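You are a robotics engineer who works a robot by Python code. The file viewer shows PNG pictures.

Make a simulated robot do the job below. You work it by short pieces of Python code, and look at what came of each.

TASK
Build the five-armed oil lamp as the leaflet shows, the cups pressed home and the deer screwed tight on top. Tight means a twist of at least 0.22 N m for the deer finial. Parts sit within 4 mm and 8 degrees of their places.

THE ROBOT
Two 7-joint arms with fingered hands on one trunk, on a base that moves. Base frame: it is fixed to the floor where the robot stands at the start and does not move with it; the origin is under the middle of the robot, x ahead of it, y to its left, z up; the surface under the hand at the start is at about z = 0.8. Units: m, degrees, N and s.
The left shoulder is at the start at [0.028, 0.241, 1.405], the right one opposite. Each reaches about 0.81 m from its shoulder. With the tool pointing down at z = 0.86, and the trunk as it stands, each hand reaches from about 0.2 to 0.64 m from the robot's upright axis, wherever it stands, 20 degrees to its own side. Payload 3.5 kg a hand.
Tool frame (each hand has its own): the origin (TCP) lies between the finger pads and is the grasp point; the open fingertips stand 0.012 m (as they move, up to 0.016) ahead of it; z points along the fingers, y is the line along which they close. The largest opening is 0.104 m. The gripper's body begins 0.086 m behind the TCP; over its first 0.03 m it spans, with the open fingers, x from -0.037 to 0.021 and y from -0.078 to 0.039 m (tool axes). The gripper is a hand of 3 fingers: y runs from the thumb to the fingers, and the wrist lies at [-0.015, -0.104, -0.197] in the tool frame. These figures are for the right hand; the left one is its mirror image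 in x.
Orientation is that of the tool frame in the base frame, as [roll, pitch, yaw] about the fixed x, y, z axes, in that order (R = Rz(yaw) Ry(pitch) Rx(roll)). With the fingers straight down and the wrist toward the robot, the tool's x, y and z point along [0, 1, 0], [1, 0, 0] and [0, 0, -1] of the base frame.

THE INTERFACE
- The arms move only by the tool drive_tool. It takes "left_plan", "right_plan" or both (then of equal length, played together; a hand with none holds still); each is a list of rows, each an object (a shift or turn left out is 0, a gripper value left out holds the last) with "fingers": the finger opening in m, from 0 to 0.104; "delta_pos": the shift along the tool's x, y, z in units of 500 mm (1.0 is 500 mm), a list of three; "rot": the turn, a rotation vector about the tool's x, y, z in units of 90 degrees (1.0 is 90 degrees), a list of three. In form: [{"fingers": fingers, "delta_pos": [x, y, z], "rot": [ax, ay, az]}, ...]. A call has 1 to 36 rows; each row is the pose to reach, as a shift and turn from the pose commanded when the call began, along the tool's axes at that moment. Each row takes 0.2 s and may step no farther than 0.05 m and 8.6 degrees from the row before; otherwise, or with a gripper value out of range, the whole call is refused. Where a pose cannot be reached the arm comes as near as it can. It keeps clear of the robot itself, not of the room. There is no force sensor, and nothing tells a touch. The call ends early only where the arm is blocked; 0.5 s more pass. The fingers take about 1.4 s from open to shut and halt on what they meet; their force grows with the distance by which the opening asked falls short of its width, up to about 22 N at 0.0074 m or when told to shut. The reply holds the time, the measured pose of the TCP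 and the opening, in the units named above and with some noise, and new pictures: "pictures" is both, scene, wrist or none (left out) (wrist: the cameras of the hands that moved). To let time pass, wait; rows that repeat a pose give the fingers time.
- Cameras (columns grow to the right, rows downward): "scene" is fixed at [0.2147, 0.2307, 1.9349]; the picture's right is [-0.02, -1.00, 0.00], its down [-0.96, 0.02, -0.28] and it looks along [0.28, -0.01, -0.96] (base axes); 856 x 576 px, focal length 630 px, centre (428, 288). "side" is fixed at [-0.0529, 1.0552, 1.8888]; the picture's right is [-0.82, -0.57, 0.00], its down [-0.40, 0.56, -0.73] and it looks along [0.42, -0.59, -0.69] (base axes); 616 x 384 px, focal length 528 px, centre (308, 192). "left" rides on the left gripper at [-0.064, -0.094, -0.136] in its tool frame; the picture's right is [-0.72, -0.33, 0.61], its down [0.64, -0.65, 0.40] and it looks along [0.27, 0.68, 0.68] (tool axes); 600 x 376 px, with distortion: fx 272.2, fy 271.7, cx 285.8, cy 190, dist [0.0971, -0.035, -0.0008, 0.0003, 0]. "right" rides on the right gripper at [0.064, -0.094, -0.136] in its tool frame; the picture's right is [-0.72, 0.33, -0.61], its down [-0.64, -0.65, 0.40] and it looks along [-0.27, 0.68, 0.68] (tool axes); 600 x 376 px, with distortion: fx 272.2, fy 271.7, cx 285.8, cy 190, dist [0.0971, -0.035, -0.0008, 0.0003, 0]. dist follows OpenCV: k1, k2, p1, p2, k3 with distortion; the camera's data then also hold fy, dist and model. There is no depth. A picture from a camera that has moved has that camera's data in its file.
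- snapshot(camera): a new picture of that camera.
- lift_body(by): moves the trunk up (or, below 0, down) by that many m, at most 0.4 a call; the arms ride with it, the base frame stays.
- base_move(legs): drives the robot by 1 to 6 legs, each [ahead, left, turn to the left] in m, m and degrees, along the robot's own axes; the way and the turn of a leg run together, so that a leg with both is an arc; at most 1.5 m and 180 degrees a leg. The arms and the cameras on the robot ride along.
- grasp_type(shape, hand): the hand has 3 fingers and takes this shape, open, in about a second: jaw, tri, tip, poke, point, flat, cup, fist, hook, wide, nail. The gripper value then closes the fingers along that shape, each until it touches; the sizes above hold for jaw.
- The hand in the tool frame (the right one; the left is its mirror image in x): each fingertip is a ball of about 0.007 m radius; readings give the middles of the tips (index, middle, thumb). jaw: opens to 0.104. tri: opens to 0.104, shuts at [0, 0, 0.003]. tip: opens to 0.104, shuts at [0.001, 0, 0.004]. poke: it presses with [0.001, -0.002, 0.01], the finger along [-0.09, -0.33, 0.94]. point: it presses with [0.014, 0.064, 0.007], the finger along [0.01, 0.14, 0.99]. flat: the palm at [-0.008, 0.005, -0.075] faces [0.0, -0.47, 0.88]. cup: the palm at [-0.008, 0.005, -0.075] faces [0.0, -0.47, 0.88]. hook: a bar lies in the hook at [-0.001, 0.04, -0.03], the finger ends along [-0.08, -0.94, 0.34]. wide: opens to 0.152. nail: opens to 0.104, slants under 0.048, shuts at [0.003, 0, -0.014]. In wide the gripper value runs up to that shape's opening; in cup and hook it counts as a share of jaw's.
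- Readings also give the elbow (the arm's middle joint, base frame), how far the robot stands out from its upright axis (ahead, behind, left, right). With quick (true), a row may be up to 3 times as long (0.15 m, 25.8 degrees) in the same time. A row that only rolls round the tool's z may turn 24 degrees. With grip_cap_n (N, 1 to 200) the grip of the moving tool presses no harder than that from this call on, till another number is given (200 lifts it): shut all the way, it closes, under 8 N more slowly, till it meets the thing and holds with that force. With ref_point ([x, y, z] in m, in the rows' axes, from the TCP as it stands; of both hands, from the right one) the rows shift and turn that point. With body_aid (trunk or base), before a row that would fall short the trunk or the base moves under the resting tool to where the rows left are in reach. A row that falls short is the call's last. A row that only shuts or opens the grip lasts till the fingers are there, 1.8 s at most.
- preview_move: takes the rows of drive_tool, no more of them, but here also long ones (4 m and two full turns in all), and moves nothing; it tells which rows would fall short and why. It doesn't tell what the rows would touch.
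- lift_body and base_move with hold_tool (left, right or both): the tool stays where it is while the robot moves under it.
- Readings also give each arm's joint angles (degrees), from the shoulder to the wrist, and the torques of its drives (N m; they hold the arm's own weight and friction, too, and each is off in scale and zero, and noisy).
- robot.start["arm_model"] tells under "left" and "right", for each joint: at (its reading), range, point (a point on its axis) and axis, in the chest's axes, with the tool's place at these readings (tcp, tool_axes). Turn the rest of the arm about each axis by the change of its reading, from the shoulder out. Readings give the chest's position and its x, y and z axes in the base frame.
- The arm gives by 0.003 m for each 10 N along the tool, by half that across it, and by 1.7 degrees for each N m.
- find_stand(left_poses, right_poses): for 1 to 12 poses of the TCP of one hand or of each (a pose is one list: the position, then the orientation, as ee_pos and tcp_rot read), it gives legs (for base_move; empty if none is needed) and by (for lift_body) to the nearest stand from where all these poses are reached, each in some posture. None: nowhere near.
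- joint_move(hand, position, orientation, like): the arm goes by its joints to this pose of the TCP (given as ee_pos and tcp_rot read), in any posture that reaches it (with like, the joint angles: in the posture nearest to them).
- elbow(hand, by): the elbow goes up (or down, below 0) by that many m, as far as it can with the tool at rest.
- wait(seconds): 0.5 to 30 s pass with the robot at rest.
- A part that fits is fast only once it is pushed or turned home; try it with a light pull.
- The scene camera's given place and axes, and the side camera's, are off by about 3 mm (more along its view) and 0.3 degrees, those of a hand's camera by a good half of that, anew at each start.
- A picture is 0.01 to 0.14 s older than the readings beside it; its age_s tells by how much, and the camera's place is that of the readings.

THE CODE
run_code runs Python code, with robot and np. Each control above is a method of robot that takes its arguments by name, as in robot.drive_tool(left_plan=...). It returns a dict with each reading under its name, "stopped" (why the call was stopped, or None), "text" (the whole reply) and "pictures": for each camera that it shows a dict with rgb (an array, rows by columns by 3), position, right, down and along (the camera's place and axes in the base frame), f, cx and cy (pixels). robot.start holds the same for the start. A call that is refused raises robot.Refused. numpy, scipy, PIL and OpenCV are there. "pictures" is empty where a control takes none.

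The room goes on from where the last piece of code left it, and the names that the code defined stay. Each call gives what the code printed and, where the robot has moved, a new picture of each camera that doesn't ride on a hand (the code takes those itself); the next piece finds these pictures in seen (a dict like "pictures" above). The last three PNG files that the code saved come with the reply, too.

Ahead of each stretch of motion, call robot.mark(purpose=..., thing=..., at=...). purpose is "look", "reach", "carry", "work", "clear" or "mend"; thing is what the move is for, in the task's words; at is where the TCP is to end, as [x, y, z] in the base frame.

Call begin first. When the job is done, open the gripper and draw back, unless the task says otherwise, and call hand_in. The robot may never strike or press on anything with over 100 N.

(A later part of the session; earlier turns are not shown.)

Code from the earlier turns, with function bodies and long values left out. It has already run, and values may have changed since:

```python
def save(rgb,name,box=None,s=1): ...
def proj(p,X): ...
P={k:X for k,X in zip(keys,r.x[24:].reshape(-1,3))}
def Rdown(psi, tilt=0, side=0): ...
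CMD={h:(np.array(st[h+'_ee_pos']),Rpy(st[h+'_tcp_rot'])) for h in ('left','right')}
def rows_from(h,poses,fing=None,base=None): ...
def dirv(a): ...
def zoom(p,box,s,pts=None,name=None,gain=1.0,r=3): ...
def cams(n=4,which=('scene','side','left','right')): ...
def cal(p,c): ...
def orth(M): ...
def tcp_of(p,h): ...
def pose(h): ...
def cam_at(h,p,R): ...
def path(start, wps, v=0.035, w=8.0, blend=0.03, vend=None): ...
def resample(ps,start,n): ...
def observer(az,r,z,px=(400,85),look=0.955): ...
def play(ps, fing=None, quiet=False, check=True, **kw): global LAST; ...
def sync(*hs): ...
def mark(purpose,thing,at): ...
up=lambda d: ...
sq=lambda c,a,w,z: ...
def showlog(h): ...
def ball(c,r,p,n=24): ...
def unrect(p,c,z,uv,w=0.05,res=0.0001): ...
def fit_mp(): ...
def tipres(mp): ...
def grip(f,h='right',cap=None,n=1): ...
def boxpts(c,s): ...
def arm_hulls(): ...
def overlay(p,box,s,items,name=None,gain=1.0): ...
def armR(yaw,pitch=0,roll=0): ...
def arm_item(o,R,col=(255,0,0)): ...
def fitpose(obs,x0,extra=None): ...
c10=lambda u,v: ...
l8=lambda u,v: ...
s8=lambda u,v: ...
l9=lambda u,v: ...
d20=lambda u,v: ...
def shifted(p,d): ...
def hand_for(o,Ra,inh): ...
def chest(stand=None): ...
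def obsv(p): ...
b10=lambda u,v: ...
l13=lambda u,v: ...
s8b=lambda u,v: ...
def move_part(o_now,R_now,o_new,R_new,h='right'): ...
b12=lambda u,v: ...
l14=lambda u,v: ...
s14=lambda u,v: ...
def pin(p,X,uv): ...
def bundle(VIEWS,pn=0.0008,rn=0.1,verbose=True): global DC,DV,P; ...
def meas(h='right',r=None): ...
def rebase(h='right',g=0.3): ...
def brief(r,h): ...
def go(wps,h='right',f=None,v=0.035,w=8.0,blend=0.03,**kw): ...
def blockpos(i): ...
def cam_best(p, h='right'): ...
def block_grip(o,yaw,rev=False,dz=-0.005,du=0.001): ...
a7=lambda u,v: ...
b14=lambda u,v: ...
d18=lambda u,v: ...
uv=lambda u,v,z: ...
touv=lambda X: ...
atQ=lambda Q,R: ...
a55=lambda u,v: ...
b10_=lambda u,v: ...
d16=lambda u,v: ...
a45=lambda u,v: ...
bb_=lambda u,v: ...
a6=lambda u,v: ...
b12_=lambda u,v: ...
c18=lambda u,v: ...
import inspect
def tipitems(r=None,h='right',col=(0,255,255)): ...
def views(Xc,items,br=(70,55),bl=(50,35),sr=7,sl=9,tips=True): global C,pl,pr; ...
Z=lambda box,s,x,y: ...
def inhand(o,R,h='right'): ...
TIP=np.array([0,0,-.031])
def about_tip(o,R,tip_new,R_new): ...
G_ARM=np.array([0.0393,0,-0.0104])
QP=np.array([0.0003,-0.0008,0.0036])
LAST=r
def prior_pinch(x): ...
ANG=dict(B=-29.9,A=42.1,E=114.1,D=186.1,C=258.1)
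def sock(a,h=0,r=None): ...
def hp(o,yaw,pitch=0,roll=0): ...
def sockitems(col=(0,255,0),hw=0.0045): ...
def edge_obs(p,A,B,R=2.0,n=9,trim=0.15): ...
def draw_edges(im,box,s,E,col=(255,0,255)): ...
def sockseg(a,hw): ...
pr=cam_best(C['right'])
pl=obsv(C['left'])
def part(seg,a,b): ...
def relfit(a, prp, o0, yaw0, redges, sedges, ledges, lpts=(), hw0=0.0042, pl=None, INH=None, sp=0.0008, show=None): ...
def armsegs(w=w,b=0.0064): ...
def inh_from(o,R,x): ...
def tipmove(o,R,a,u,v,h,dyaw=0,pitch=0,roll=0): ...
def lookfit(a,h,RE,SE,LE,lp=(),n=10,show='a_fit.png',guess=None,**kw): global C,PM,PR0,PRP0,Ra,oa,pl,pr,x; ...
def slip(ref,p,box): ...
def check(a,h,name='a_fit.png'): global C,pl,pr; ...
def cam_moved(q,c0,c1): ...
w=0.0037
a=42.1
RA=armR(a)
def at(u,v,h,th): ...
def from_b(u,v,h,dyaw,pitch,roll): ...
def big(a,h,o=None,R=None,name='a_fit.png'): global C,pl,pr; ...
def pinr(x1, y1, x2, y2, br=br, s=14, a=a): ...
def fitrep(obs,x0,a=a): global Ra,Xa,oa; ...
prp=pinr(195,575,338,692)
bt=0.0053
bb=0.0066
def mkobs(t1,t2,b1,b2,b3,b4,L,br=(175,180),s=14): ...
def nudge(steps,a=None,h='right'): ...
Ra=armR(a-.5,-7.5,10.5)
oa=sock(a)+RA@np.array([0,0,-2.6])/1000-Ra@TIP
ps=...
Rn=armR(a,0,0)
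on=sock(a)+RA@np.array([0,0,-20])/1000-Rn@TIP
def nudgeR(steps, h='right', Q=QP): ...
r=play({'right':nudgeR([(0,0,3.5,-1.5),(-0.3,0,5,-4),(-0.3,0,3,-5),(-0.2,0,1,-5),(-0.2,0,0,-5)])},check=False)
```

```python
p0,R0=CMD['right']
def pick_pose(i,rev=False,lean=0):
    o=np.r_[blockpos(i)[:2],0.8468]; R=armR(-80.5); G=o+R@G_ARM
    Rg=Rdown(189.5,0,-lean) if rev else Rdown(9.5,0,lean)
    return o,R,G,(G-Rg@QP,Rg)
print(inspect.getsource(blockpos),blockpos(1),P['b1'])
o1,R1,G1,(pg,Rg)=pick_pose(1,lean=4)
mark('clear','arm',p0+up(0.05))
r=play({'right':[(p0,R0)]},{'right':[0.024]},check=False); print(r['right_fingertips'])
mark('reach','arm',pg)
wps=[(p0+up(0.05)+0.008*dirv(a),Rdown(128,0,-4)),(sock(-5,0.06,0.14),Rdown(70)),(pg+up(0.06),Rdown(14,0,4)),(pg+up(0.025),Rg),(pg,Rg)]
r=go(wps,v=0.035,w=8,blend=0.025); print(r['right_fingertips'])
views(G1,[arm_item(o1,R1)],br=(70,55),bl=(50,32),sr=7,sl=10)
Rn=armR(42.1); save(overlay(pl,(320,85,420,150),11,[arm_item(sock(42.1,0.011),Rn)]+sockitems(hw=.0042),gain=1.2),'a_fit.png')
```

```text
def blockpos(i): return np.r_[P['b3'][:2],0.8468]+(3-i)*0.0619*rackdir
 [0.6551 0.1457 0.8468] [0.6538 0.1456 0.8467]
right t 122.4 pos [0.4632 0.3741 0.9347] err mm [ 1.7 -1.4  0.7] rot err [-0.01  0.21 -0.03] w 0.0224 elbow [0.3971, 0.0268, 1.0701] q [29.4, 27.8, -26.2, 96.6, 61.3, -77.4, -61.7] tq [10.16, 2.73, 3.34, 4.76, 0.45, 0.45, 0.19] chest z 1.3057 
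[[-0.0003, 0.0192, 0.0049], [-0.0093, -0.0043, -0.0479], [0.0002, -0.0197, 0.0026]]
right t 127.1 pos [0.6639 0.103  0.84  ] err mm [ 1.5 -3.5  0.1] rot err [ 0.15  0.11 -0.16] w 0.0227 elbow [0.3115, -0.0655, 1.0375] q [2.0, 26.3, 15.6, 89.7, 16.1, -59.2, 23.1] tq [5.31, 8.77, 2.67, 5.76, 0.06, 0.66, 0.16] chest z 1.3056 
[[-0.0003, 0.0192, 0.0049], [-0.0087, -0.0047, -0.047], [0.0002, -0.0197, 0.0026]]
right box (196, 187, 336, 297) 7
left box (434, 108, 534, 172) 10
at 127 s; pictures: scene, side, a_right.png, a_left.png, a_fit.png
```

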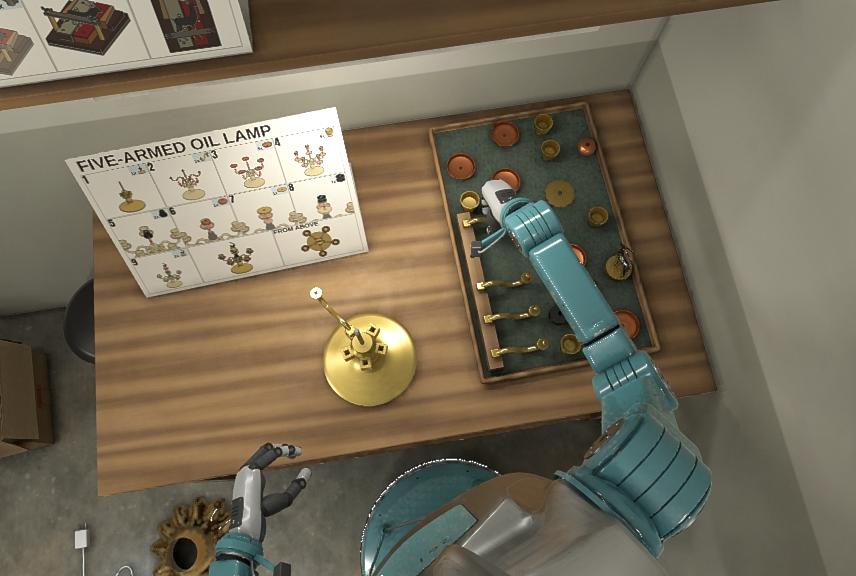

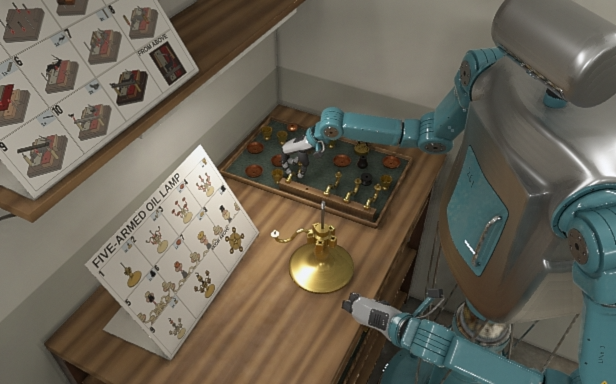

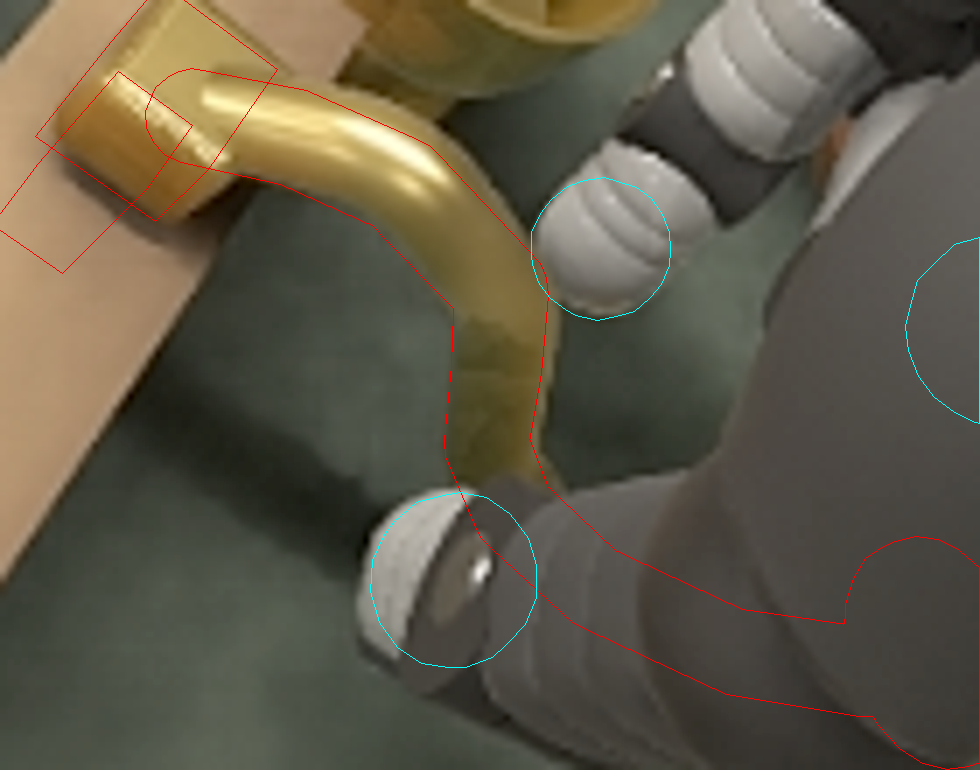

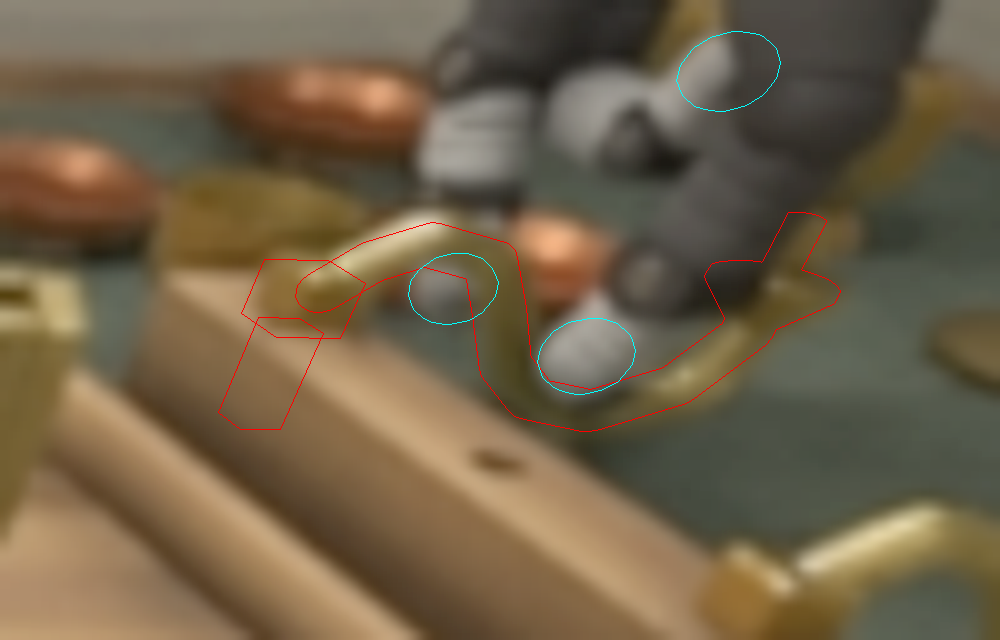

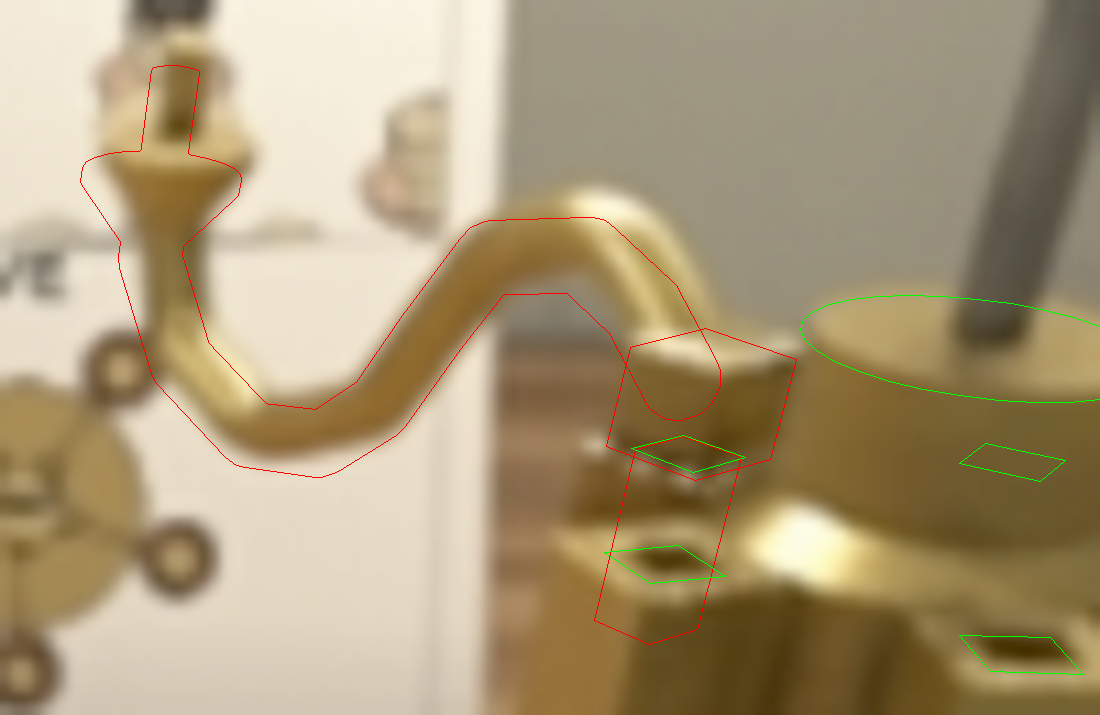

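```python
def pinch_err(G,dpx=(0,0)):
    q=pin(pr,G,proj(pr,G)[0]+np.array(dpx)); pm,Rm=meas('right'); pm=pm+q['position']-pr['position']
    e=G-(pm+Rm@QP); print('G - pinch, tool mm',(Rm.T@e*1000).round(1)); return e
e=pinch_err(G1,(1.2,-0.3))
p0,R0=CMD['right']; p1=p0+e
mark('reach','arm',p1)
r=play({'right':[(p1,R0),(p1,R0)]},{'right':[0.018,0.012]},check=False)
r=grip(0.0,cap=9)
ps=[(p1+up(d),R0) for d in (0.003,0.008,0.015,0.023,0.030)]
mark('carry','arm',ps[-1][0])
r=play({'right':ps},check=False); print(r['right_fingertips'])
C=cams(8); pr=cam_best(C['right']); pl=obsv(C['left'])
zoom(pr,(175,180,255,250),14,name='a_right.png',gain=1.3)
bl=(450,100); zoom(pl,(450,100,540,160),13,name='a_left.png',gain=1.2)
save(np.hstack([overlay(pr,(185,176,355,306),5,[arm_item(o1+up(0.031),R1)]+tipitems(),gain=1.2),overlay(pl,(450,95,540,160),10,[arm_item(o1+up(0.031),R1)],gain=1.2)]),'a_fit.png')
```

```text
G - pinch, tool mm [ 3.2 -0.5 -0.1]
right t 128.7 pos [0.6613 0.1066 0.8404] err mm [-0.1 -3.   0.1] rot err [ 0.17  0.13 -0.17] w 0.0128 elbow [0.3148, -0.0611, 1.0348] q [2.2, 26.0, 15.3, 89.9, 15.7, -59.4, 23.3] tq [6.05, 8.37, 2.62, 5.74, 0.07, 0.68, 0.2] chest z 1.3056 
right t 129.3 pos [0.6614 0.1067 0.8408] err mm [-0.  -2.9  0.4] rot err [ 0.18  0.12 -0.17] w 0.0096 elbow [0.3148, -0.0611, 1.0348] q [2.2, 26.0, 15.3, 89.9, 15.7, -59.4, 23.4] tq [5.79, 8.19, 2.53, 5.35, 0.04, 0.68, 0.17] chest z 1.3056 
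tips [[0.0017, 0.0082, 0.0023], [-0.0093, -0.0028, -0.0577], [0.0005, -0.0106, 0.0019]]
right t 130.7 pos [0.6618 0.1094 0.8717] err mm [ 0.3 -0.2  1.4] rot err [ 0.18  0.12 -0.16] w 0.0095 elbow [0.3171, -0.0707, 1.0397] q [2.4, 27.2, 16.2, 95.2, 16.4, -65.3, 24.2] tq [6.73, 8.99, 2.72, 5.41, 0.1, 0.7, 0.17] chest z 1.3056 
[[0.0007, 0.0094, 0.0027], [-0.009, -0.0023, -0.0579], [0.0005, -0.0106, 0.0019]]
at 131 s; pictures: scene, side, a_right.png, a_left.png, a_fit.png
```

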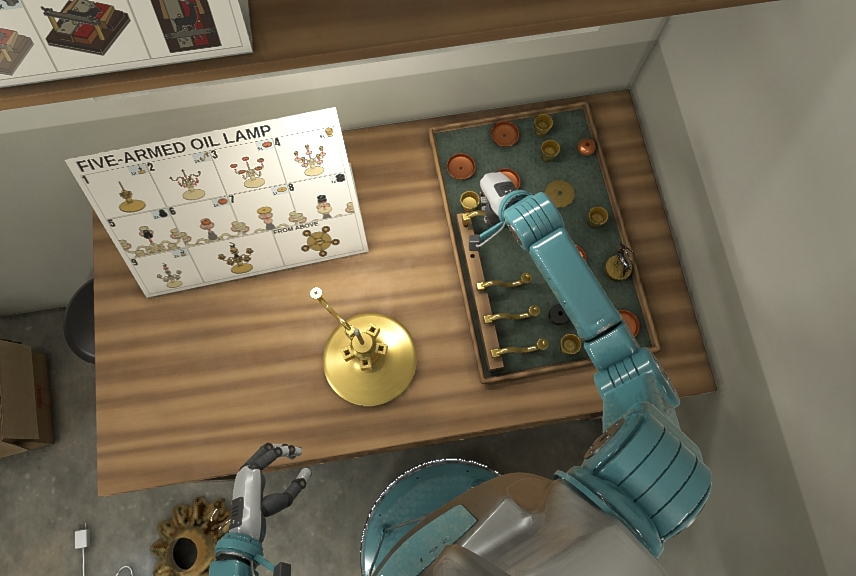

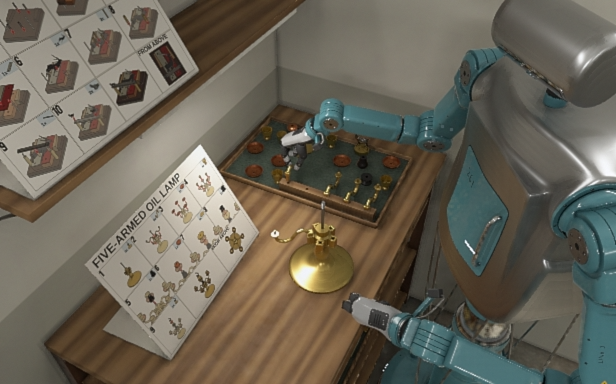

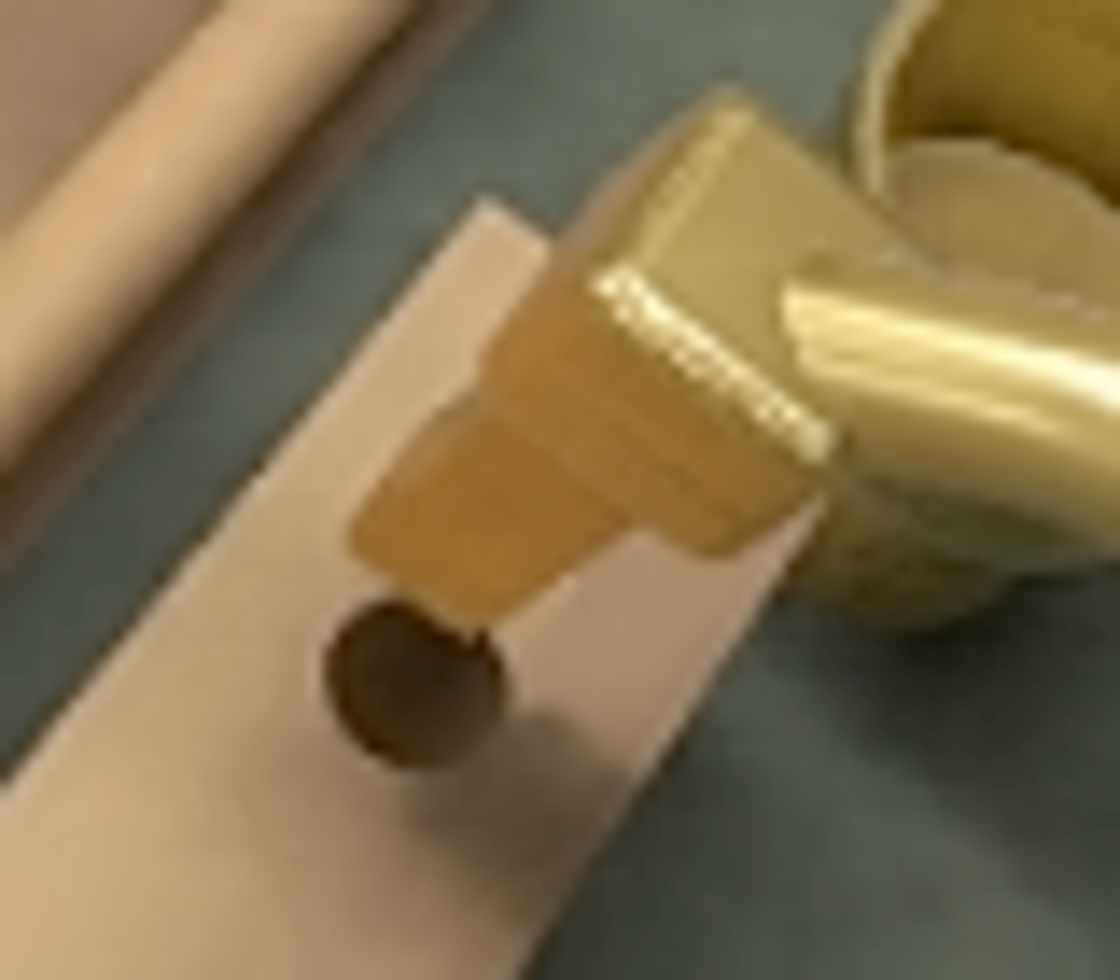

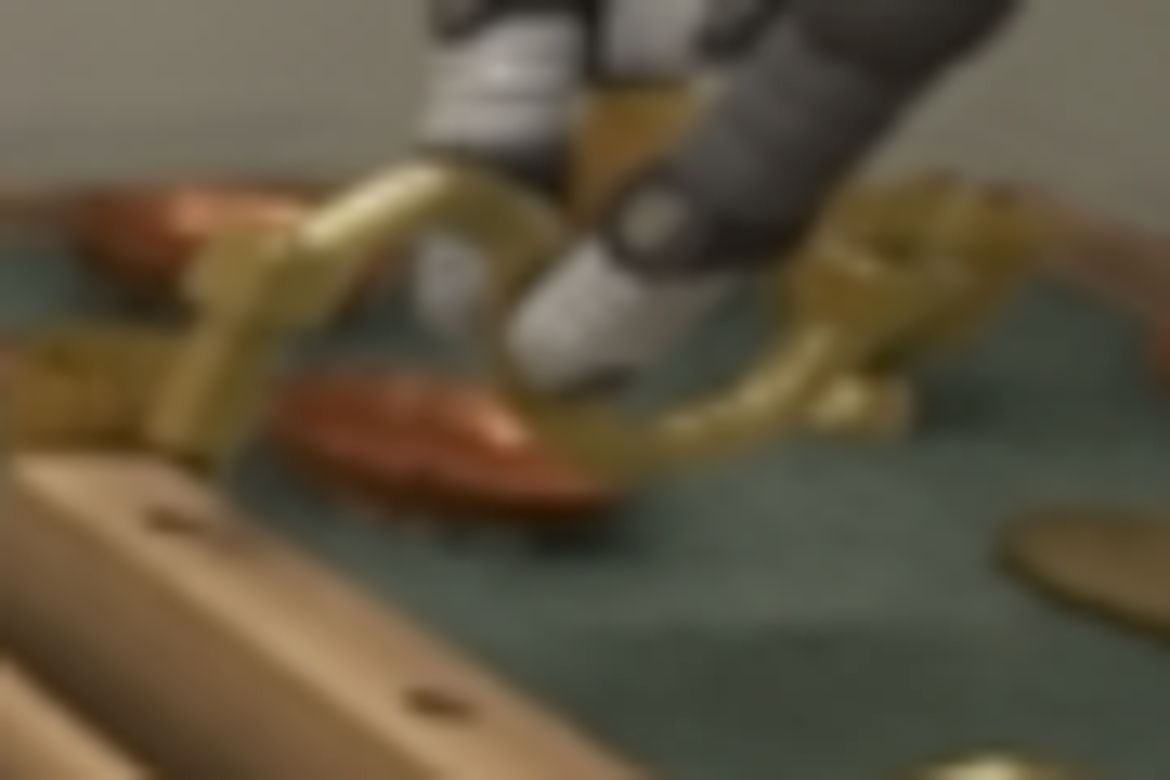

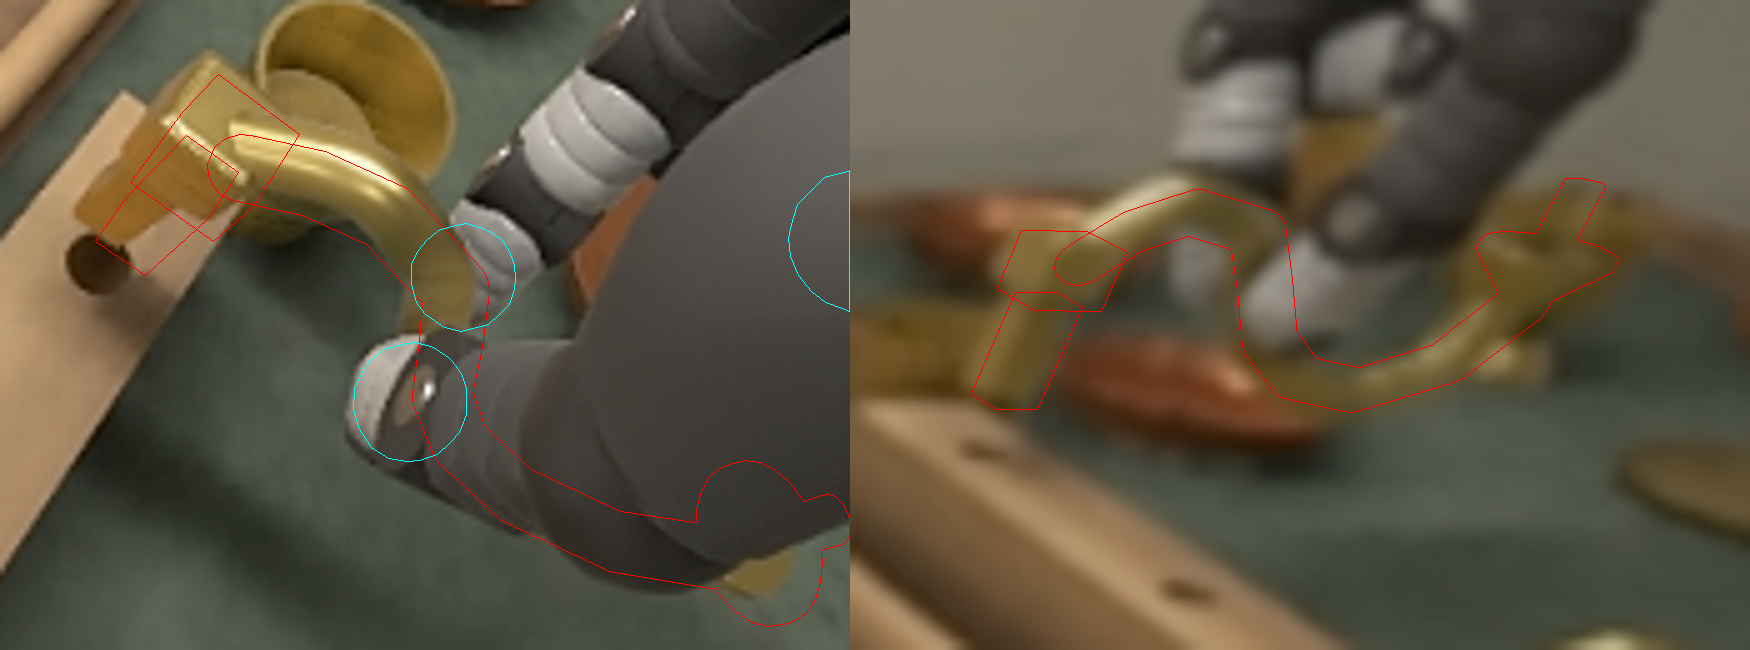

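```python
BH=0.012; TL=0.0205; TIP=np.array([0,0,-0.0325]); TP=tuple(TIP); BC=(0,0,-.006); FL=(.086,0,-.0005)
def mkobs(t1,t2,b1,b2,b3,b4,L,br=(175,180),s=14,sl=13):
    o=[(prp,(-w,-w,TIP[2]),t1,.4),(prp,(w,-w,TIP[2]),t2,.4),(prp,(-bt,-bt-.0004,-.0003),b1,.5),(prp,(-bt,bt+.0004,-.0003),b2,.5),(prp,(bt,-bt-.0004,-.0003),b3,.5),(prp,(bb-.0004,-bb+.0004,-BH+.0003),b4,.5)]
    return [(p,X,Z(br,s,*u),sg) for p,X,u,sg in o if u is not None]+[(pl,X,Z(bl,sl,*u),sg) for X,u,sg in L]
hole1=np.r_[o1[:2],0.836]
prp=pin(pr,hole1,Z((175,180),14,415,683)); pl0=pl; pl=pin(pl0,hole1,Z(bl,13,178,520)); print(prp['position']-pr['position'],pl['position']-pl0['position'])
obs=mkobs((345,545),(478,635),(612,283),(735,112),(820,445),(718,560),[(TP,(182,450),.6),(BC,(262,275),.5),(FL,(885,272),1.0)])
pm,Rm=meas('right'); PM=(pm+prp['position']-pr['position'],Rm)
Xa,f=fitpose(obs,np.r_[o1+up(0.031),-80.5,1,0],prior_pinch); print(Xa,f.round(1))
oa,Ra=Xa[:3],armR(*Xa[3:6]); INH=(Rm.T@(oa-PM[0]),Rm.T@Ra); print(INH)
def hpt(a,u,v,h,dyaw=0,pitch=0,roll=0,inh=None):
    R=armR(a+dyaw,pitch,roll); return hand_for(sock(a)+armR(a)@np.array([u,v,h])/1000-R@TIP,R,inh or INH)
a=ANG['B']; RA=armR(a)
def hpo(o,yaw,pitch=0,roll=0): return hand_for(o,armR(yaw,pitch,roll),INH)
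wps=[hpo(oa+up(0.045),-78,0),hpt(a-8,55,0,26,-3,-4,4),hpt(a,4,1.5,22,0,-7,9),hpt(a,1.3,1.5,15,0,-7,9),hpt(a,1.3,1.5,5,0,-7,9)]
ps=path(CMD['right'],wps,v=0.028,w=7,blend=0.018); print(len(ps))
print(robot.preview_move(right_plan=rows_from('right',ps))['text'])
```

```text
[ 0.0005 -0.0009  0.0003] [-0.      0.0007 -0.001 ]
[  0.6559   0.1472   0.8801 -79.9568   3.6954   0.1643] [ 0.7  0.1  0.3  1.  -0.4  0.3  1.2 -1.9 -0.3  0.2 -2.4  0.4  0.1 -1.   1.5 -1.5  0.3 -0.5 -0.3 -1.6  2.5]
(array([ 0.0397, -0.    , -0.0052]), array([[-0.9999,  0.0123,  0.0088],
       [ 0.0123,  0.9999, -0.0037],
       [-0.0088, -0.0036, -1.    ]]))
14
every row is in reach
right fingertips at the last pose, as now bent (base frame): [[0.475, 0.3, 0.964], [0.468, 0.28, 1.023], [0.466, 0.282, 0.962]]
at 131 s; pictures: scene, side
```

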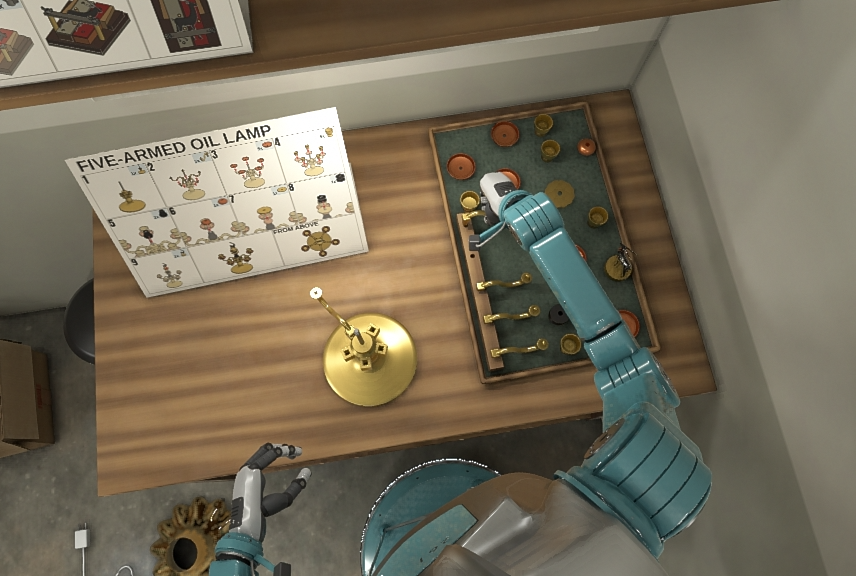

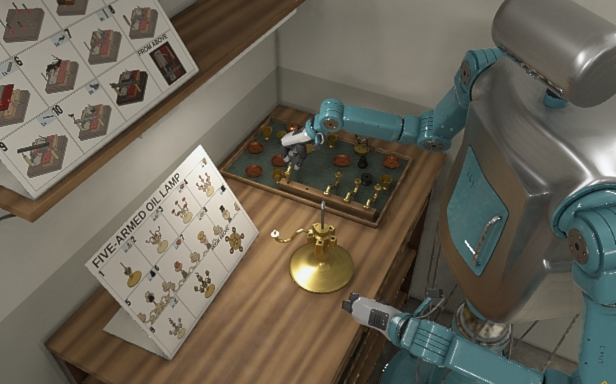

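```python
mark('carry','arm',wps[-1][0])
r=play({'right':ps},check=False); print(r['right_fingertips'])
def big(a,o=None,R=None,name='a_fit.png',rb=(175,180,255,250)):
    global C,pr,pl,bl
    C=cams(8); pr=cam_best(C['right']); pl=obsv(C['left'])
    if o is None: pm,Rm=meas('right'); o=pm+Rm@INH[0]; R=Rm@INH[1]
    it=sockitems(hw=.0042)+[arm_item(o,R)]
    zoom(pr,rb,14,name='a_right.png',gain=1.3)
    c=proj(pl,sock(a,0.024)+0.035*dirv(a))[0]; bx=(int(c[0]-45),int(c[1]-38),int(c[0]+45),int(c[1]+32)); bl=bx[:2]
    zoom(pl,bx,13,name='a_left.png',gain=1.2)
    save(np.hstack([overlay(pr,(rb[0]-10,rb[1]-14,rb[0]+110,rb[1]+86),7,it,gain=1.2),overlay(pl,bx,10,it,gain=1.2)]),name)
big(a)
```

```text
right t 133.9 pos [0.4677 0.2904 0.9667] err mm [-2.4 -1.2  1.4] rot err [ 0.06  0.15 -0.15] w 0.0095 elbow [0.3108, -0.0632, 1.0375] q [1.7, 28.0, -12.2, 130.8, 15.9, -74.6, 9.7] tq [5.04, 3.16, 2.68, 5.26, 0.02, 0.95, 0.21] chest z 1.3056 
[[0.001, 0.0083, 0.0034], [-0.009, -0.0023, -0.0579], [0.0005, -0.0106, 0.0019]]
at 134 s; pictures: scene, side, a_right.png, a_left.png, a_fit.png
```

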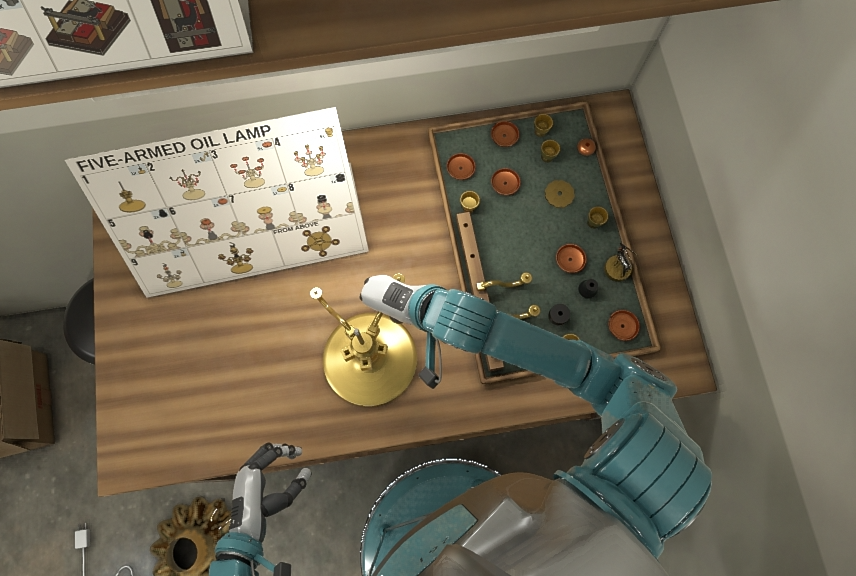

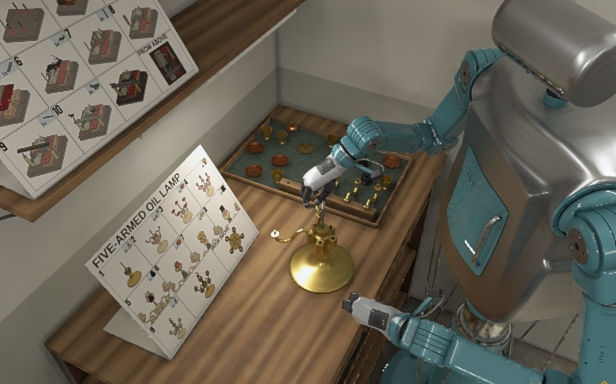

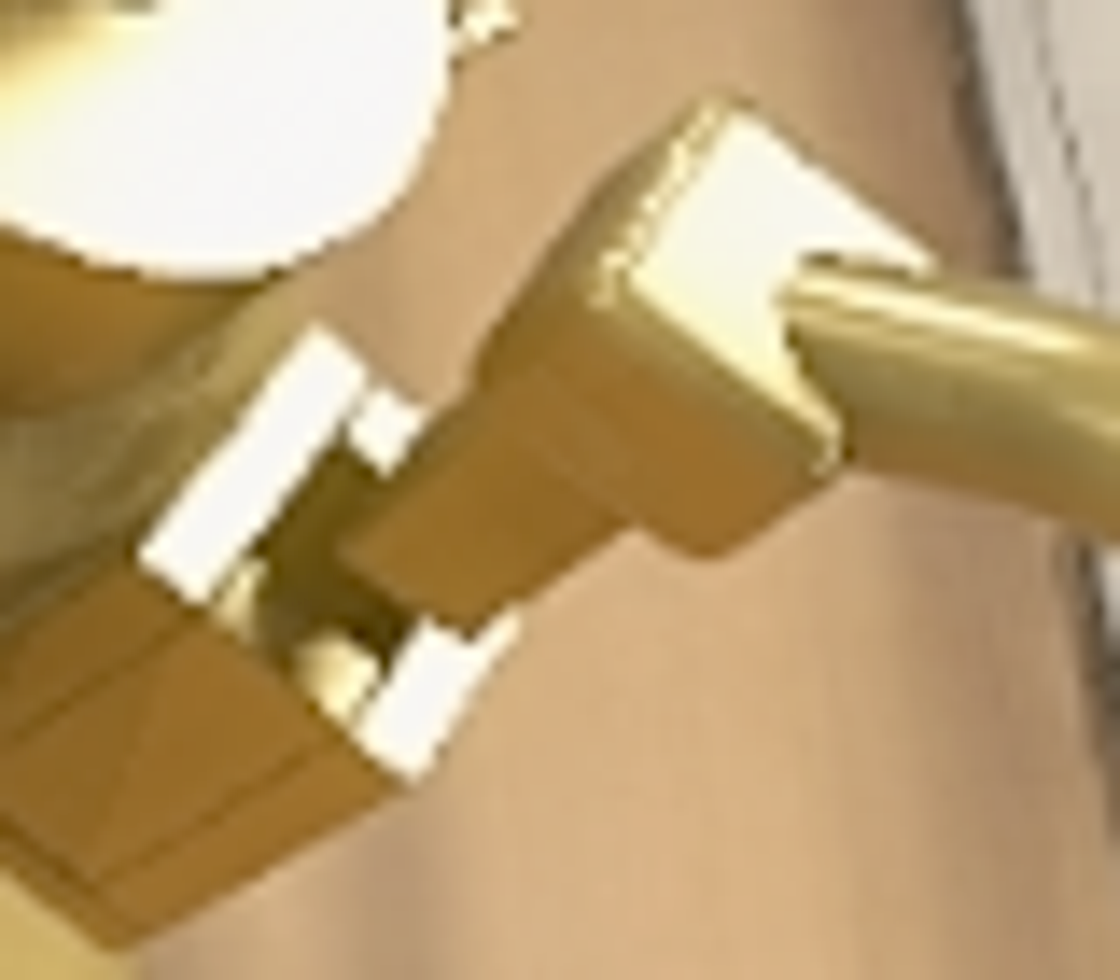

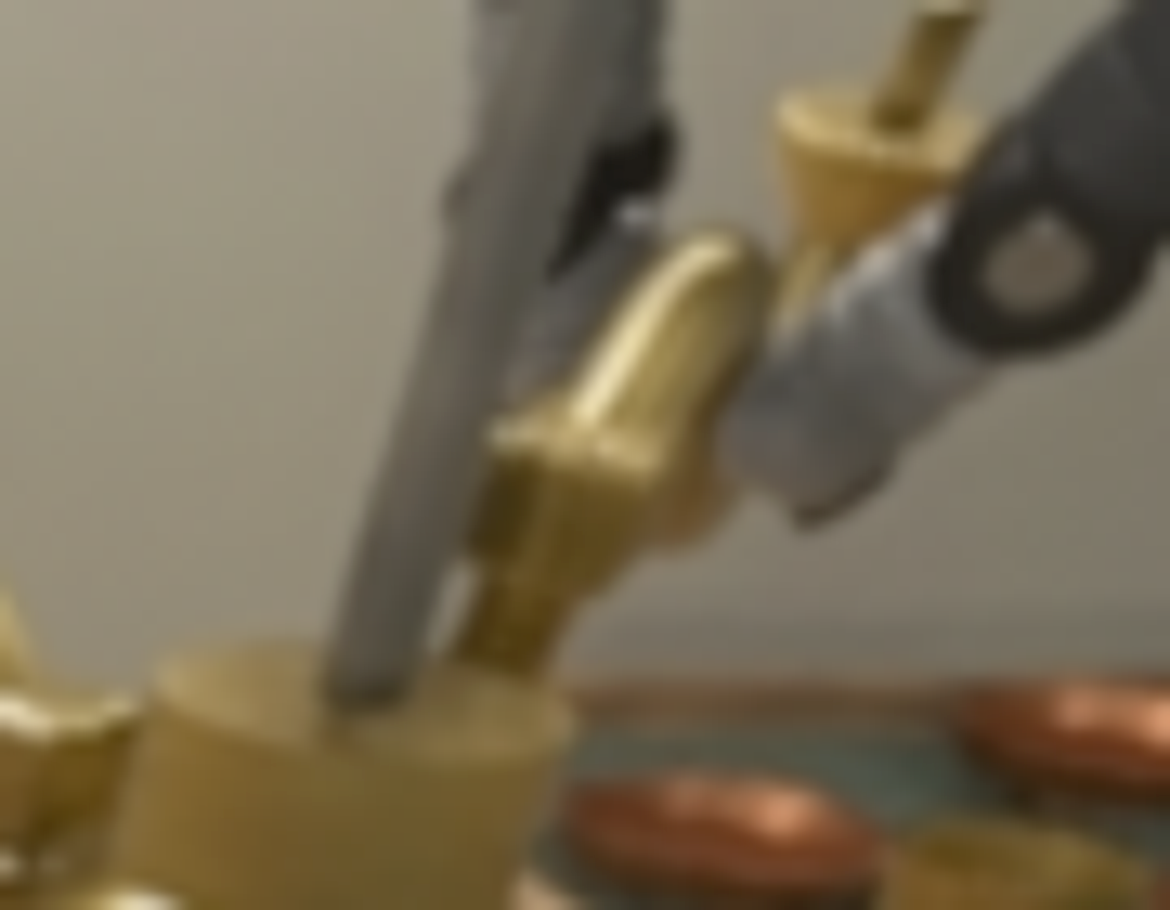

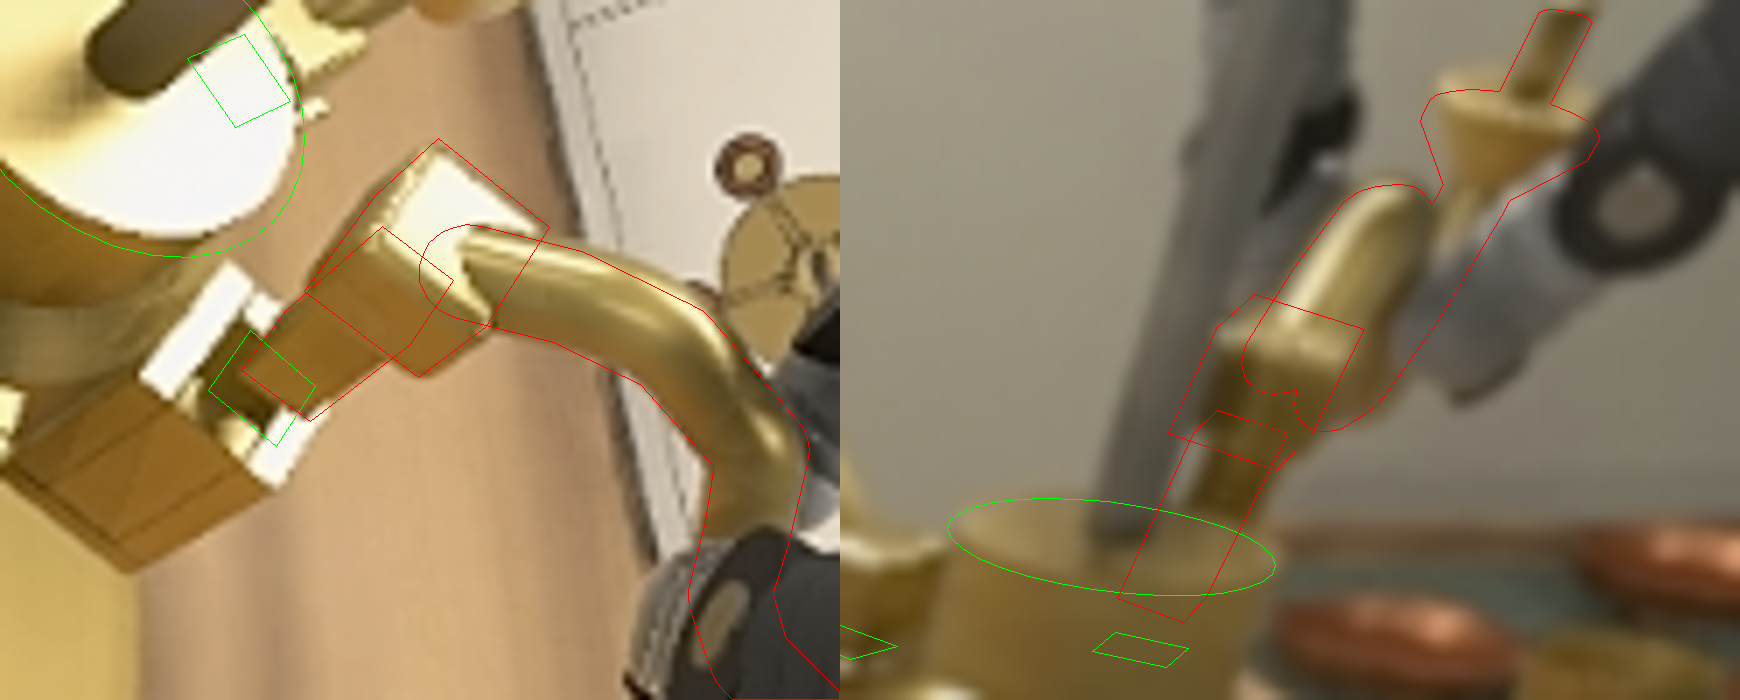

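```python
prp=pinr(250,548,385,662,a=a)
obs=mkobs((338,552),(470,643),(612,290),(730,115),(822,450),(712,562),[(FL,(886,130),.5),(BC,(562,508),.5),((0,0,-0.0175),(510,628),.6)])
def fitrep(obs,x0,a,usepinch=True):
    global oa,Ra,Xa,PM
    pm,Rm=meas('right'); PM=(pm+prp['position']-pr['position'],Rm)
    Xa,f=fitpose(obs,x0,(lambda x:prior_pinch(x)*0.5) if usepinch else None); oa,Ra=Xa[:3],armR(*Xa[3:6]); print(f.round(1))
    print('tip',(armR(a).T@(oa+Ra@TIP-sock(a))*1000).round(2),'dyaw,pitch,roll',(Xa[3:]-[a,0,0]).round(1))
    t=np.array(LAST['right_fingertips']); print('pinch in arm',(Ra.T@(PM[0]+PM[1]@((t[0]+t[2])/2)-oa)*1000).round(1))
    it=[arm_item(oa,Ra)]+sockitems(hw=.0042)
    bx=(bl[0],bl[1],bl[0]+90,bl[1]+70); c=proj(prp,oa+Ra@TIP)[0].astype(int)
    save(np.hstack([overlay(prp,(c[0]-40,c[1]-55,c[0]+80,c[1]+45),7,it,gain=1.2),overlay(pl,bx,10,it,gain=1.2)]),'a_fit.png')
fitrep(obs,np.r_[sock(a,0.038),a,-7,9],a)
```

```text
pin [ 1.5 -1.6  0. ]
[ 1.1  0.7  1.2  1.2 -1.1 -0.2  0.7 -1.9 -0.9 -0.4 -1.8  0.6 -0.6  1.8  0.8 -1.8 -0.2 -0.7 -0.2 -1.4  1.1]
tip [ 1.95 -1.53  6.2 ] dyaw,pitch,roll [ 0.5 -7.3  8.3]
pinch in arm [38.9 -2.  -8.2]
at 134 s; pictures: a_fit.png
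```

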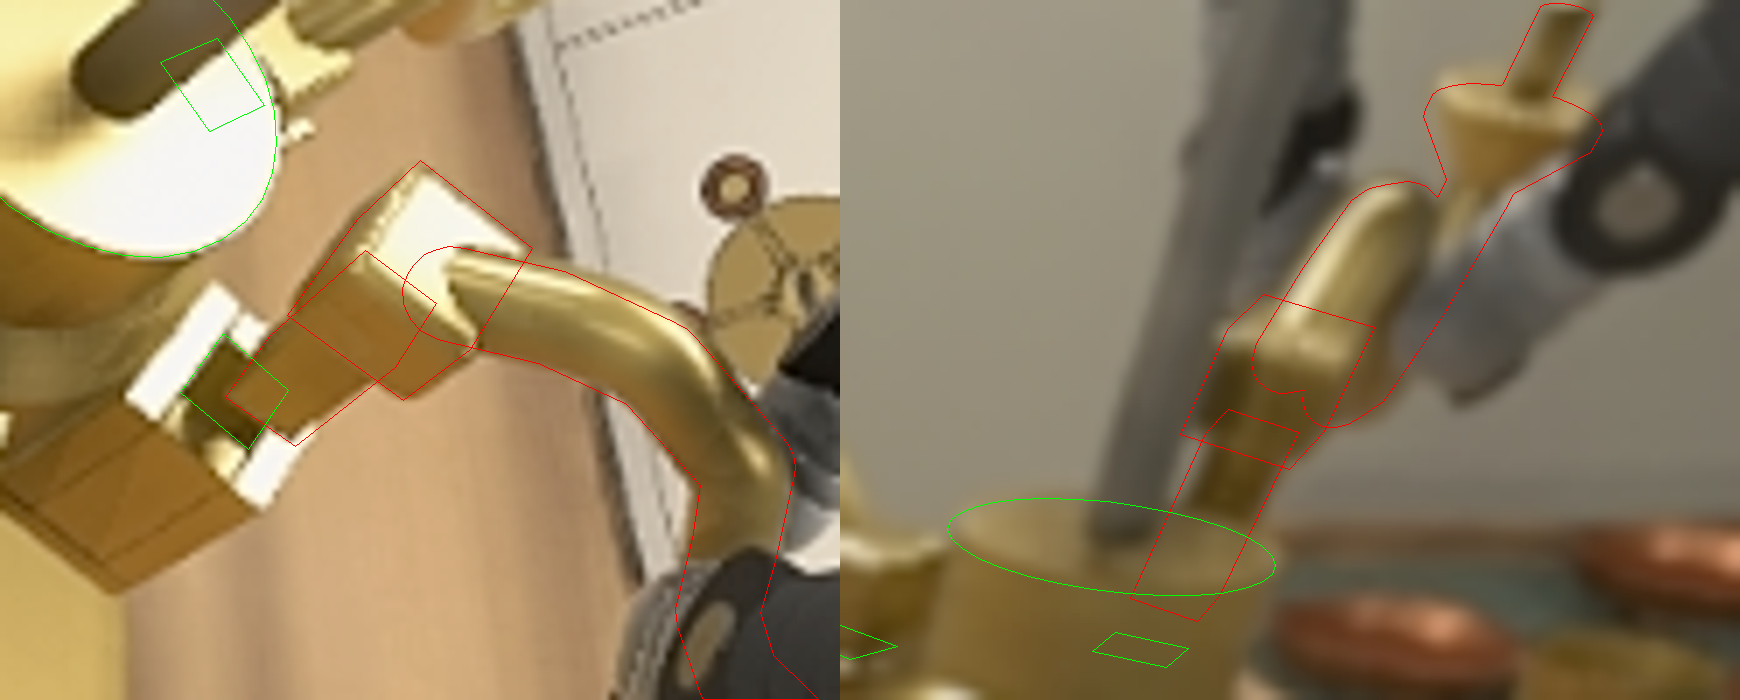

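```python
ps=[tipmove(oa,Ra,a,1.4,1.0,3.2,0.3,-7.3,8.5),tipmove(oa,Ra,a,1.2,1.4,-0.3,0.3,-7.3,8.5)]
r=play({'right':ps},check=False)
big(a)
```

```text
right t 134.7 pos [0.4707 0.2942 0.9597] err mm [-0.  -0.1  0.9] rot err [ 0.05  0.27 -0.11] w 0.0096 elbow [0.3086, -0.0598, 1.0335] q [1.9, 27.5, -12.7, 129.1, 15.5, -73.2, 9.5] tq [5.42, 2.95, 2.25, 5.12, -0.09, 0.93, 0.18] chest z 1.3056
at 135 s; pictures: scene, side, a_right.png, a_left.png, a_fit.png
```

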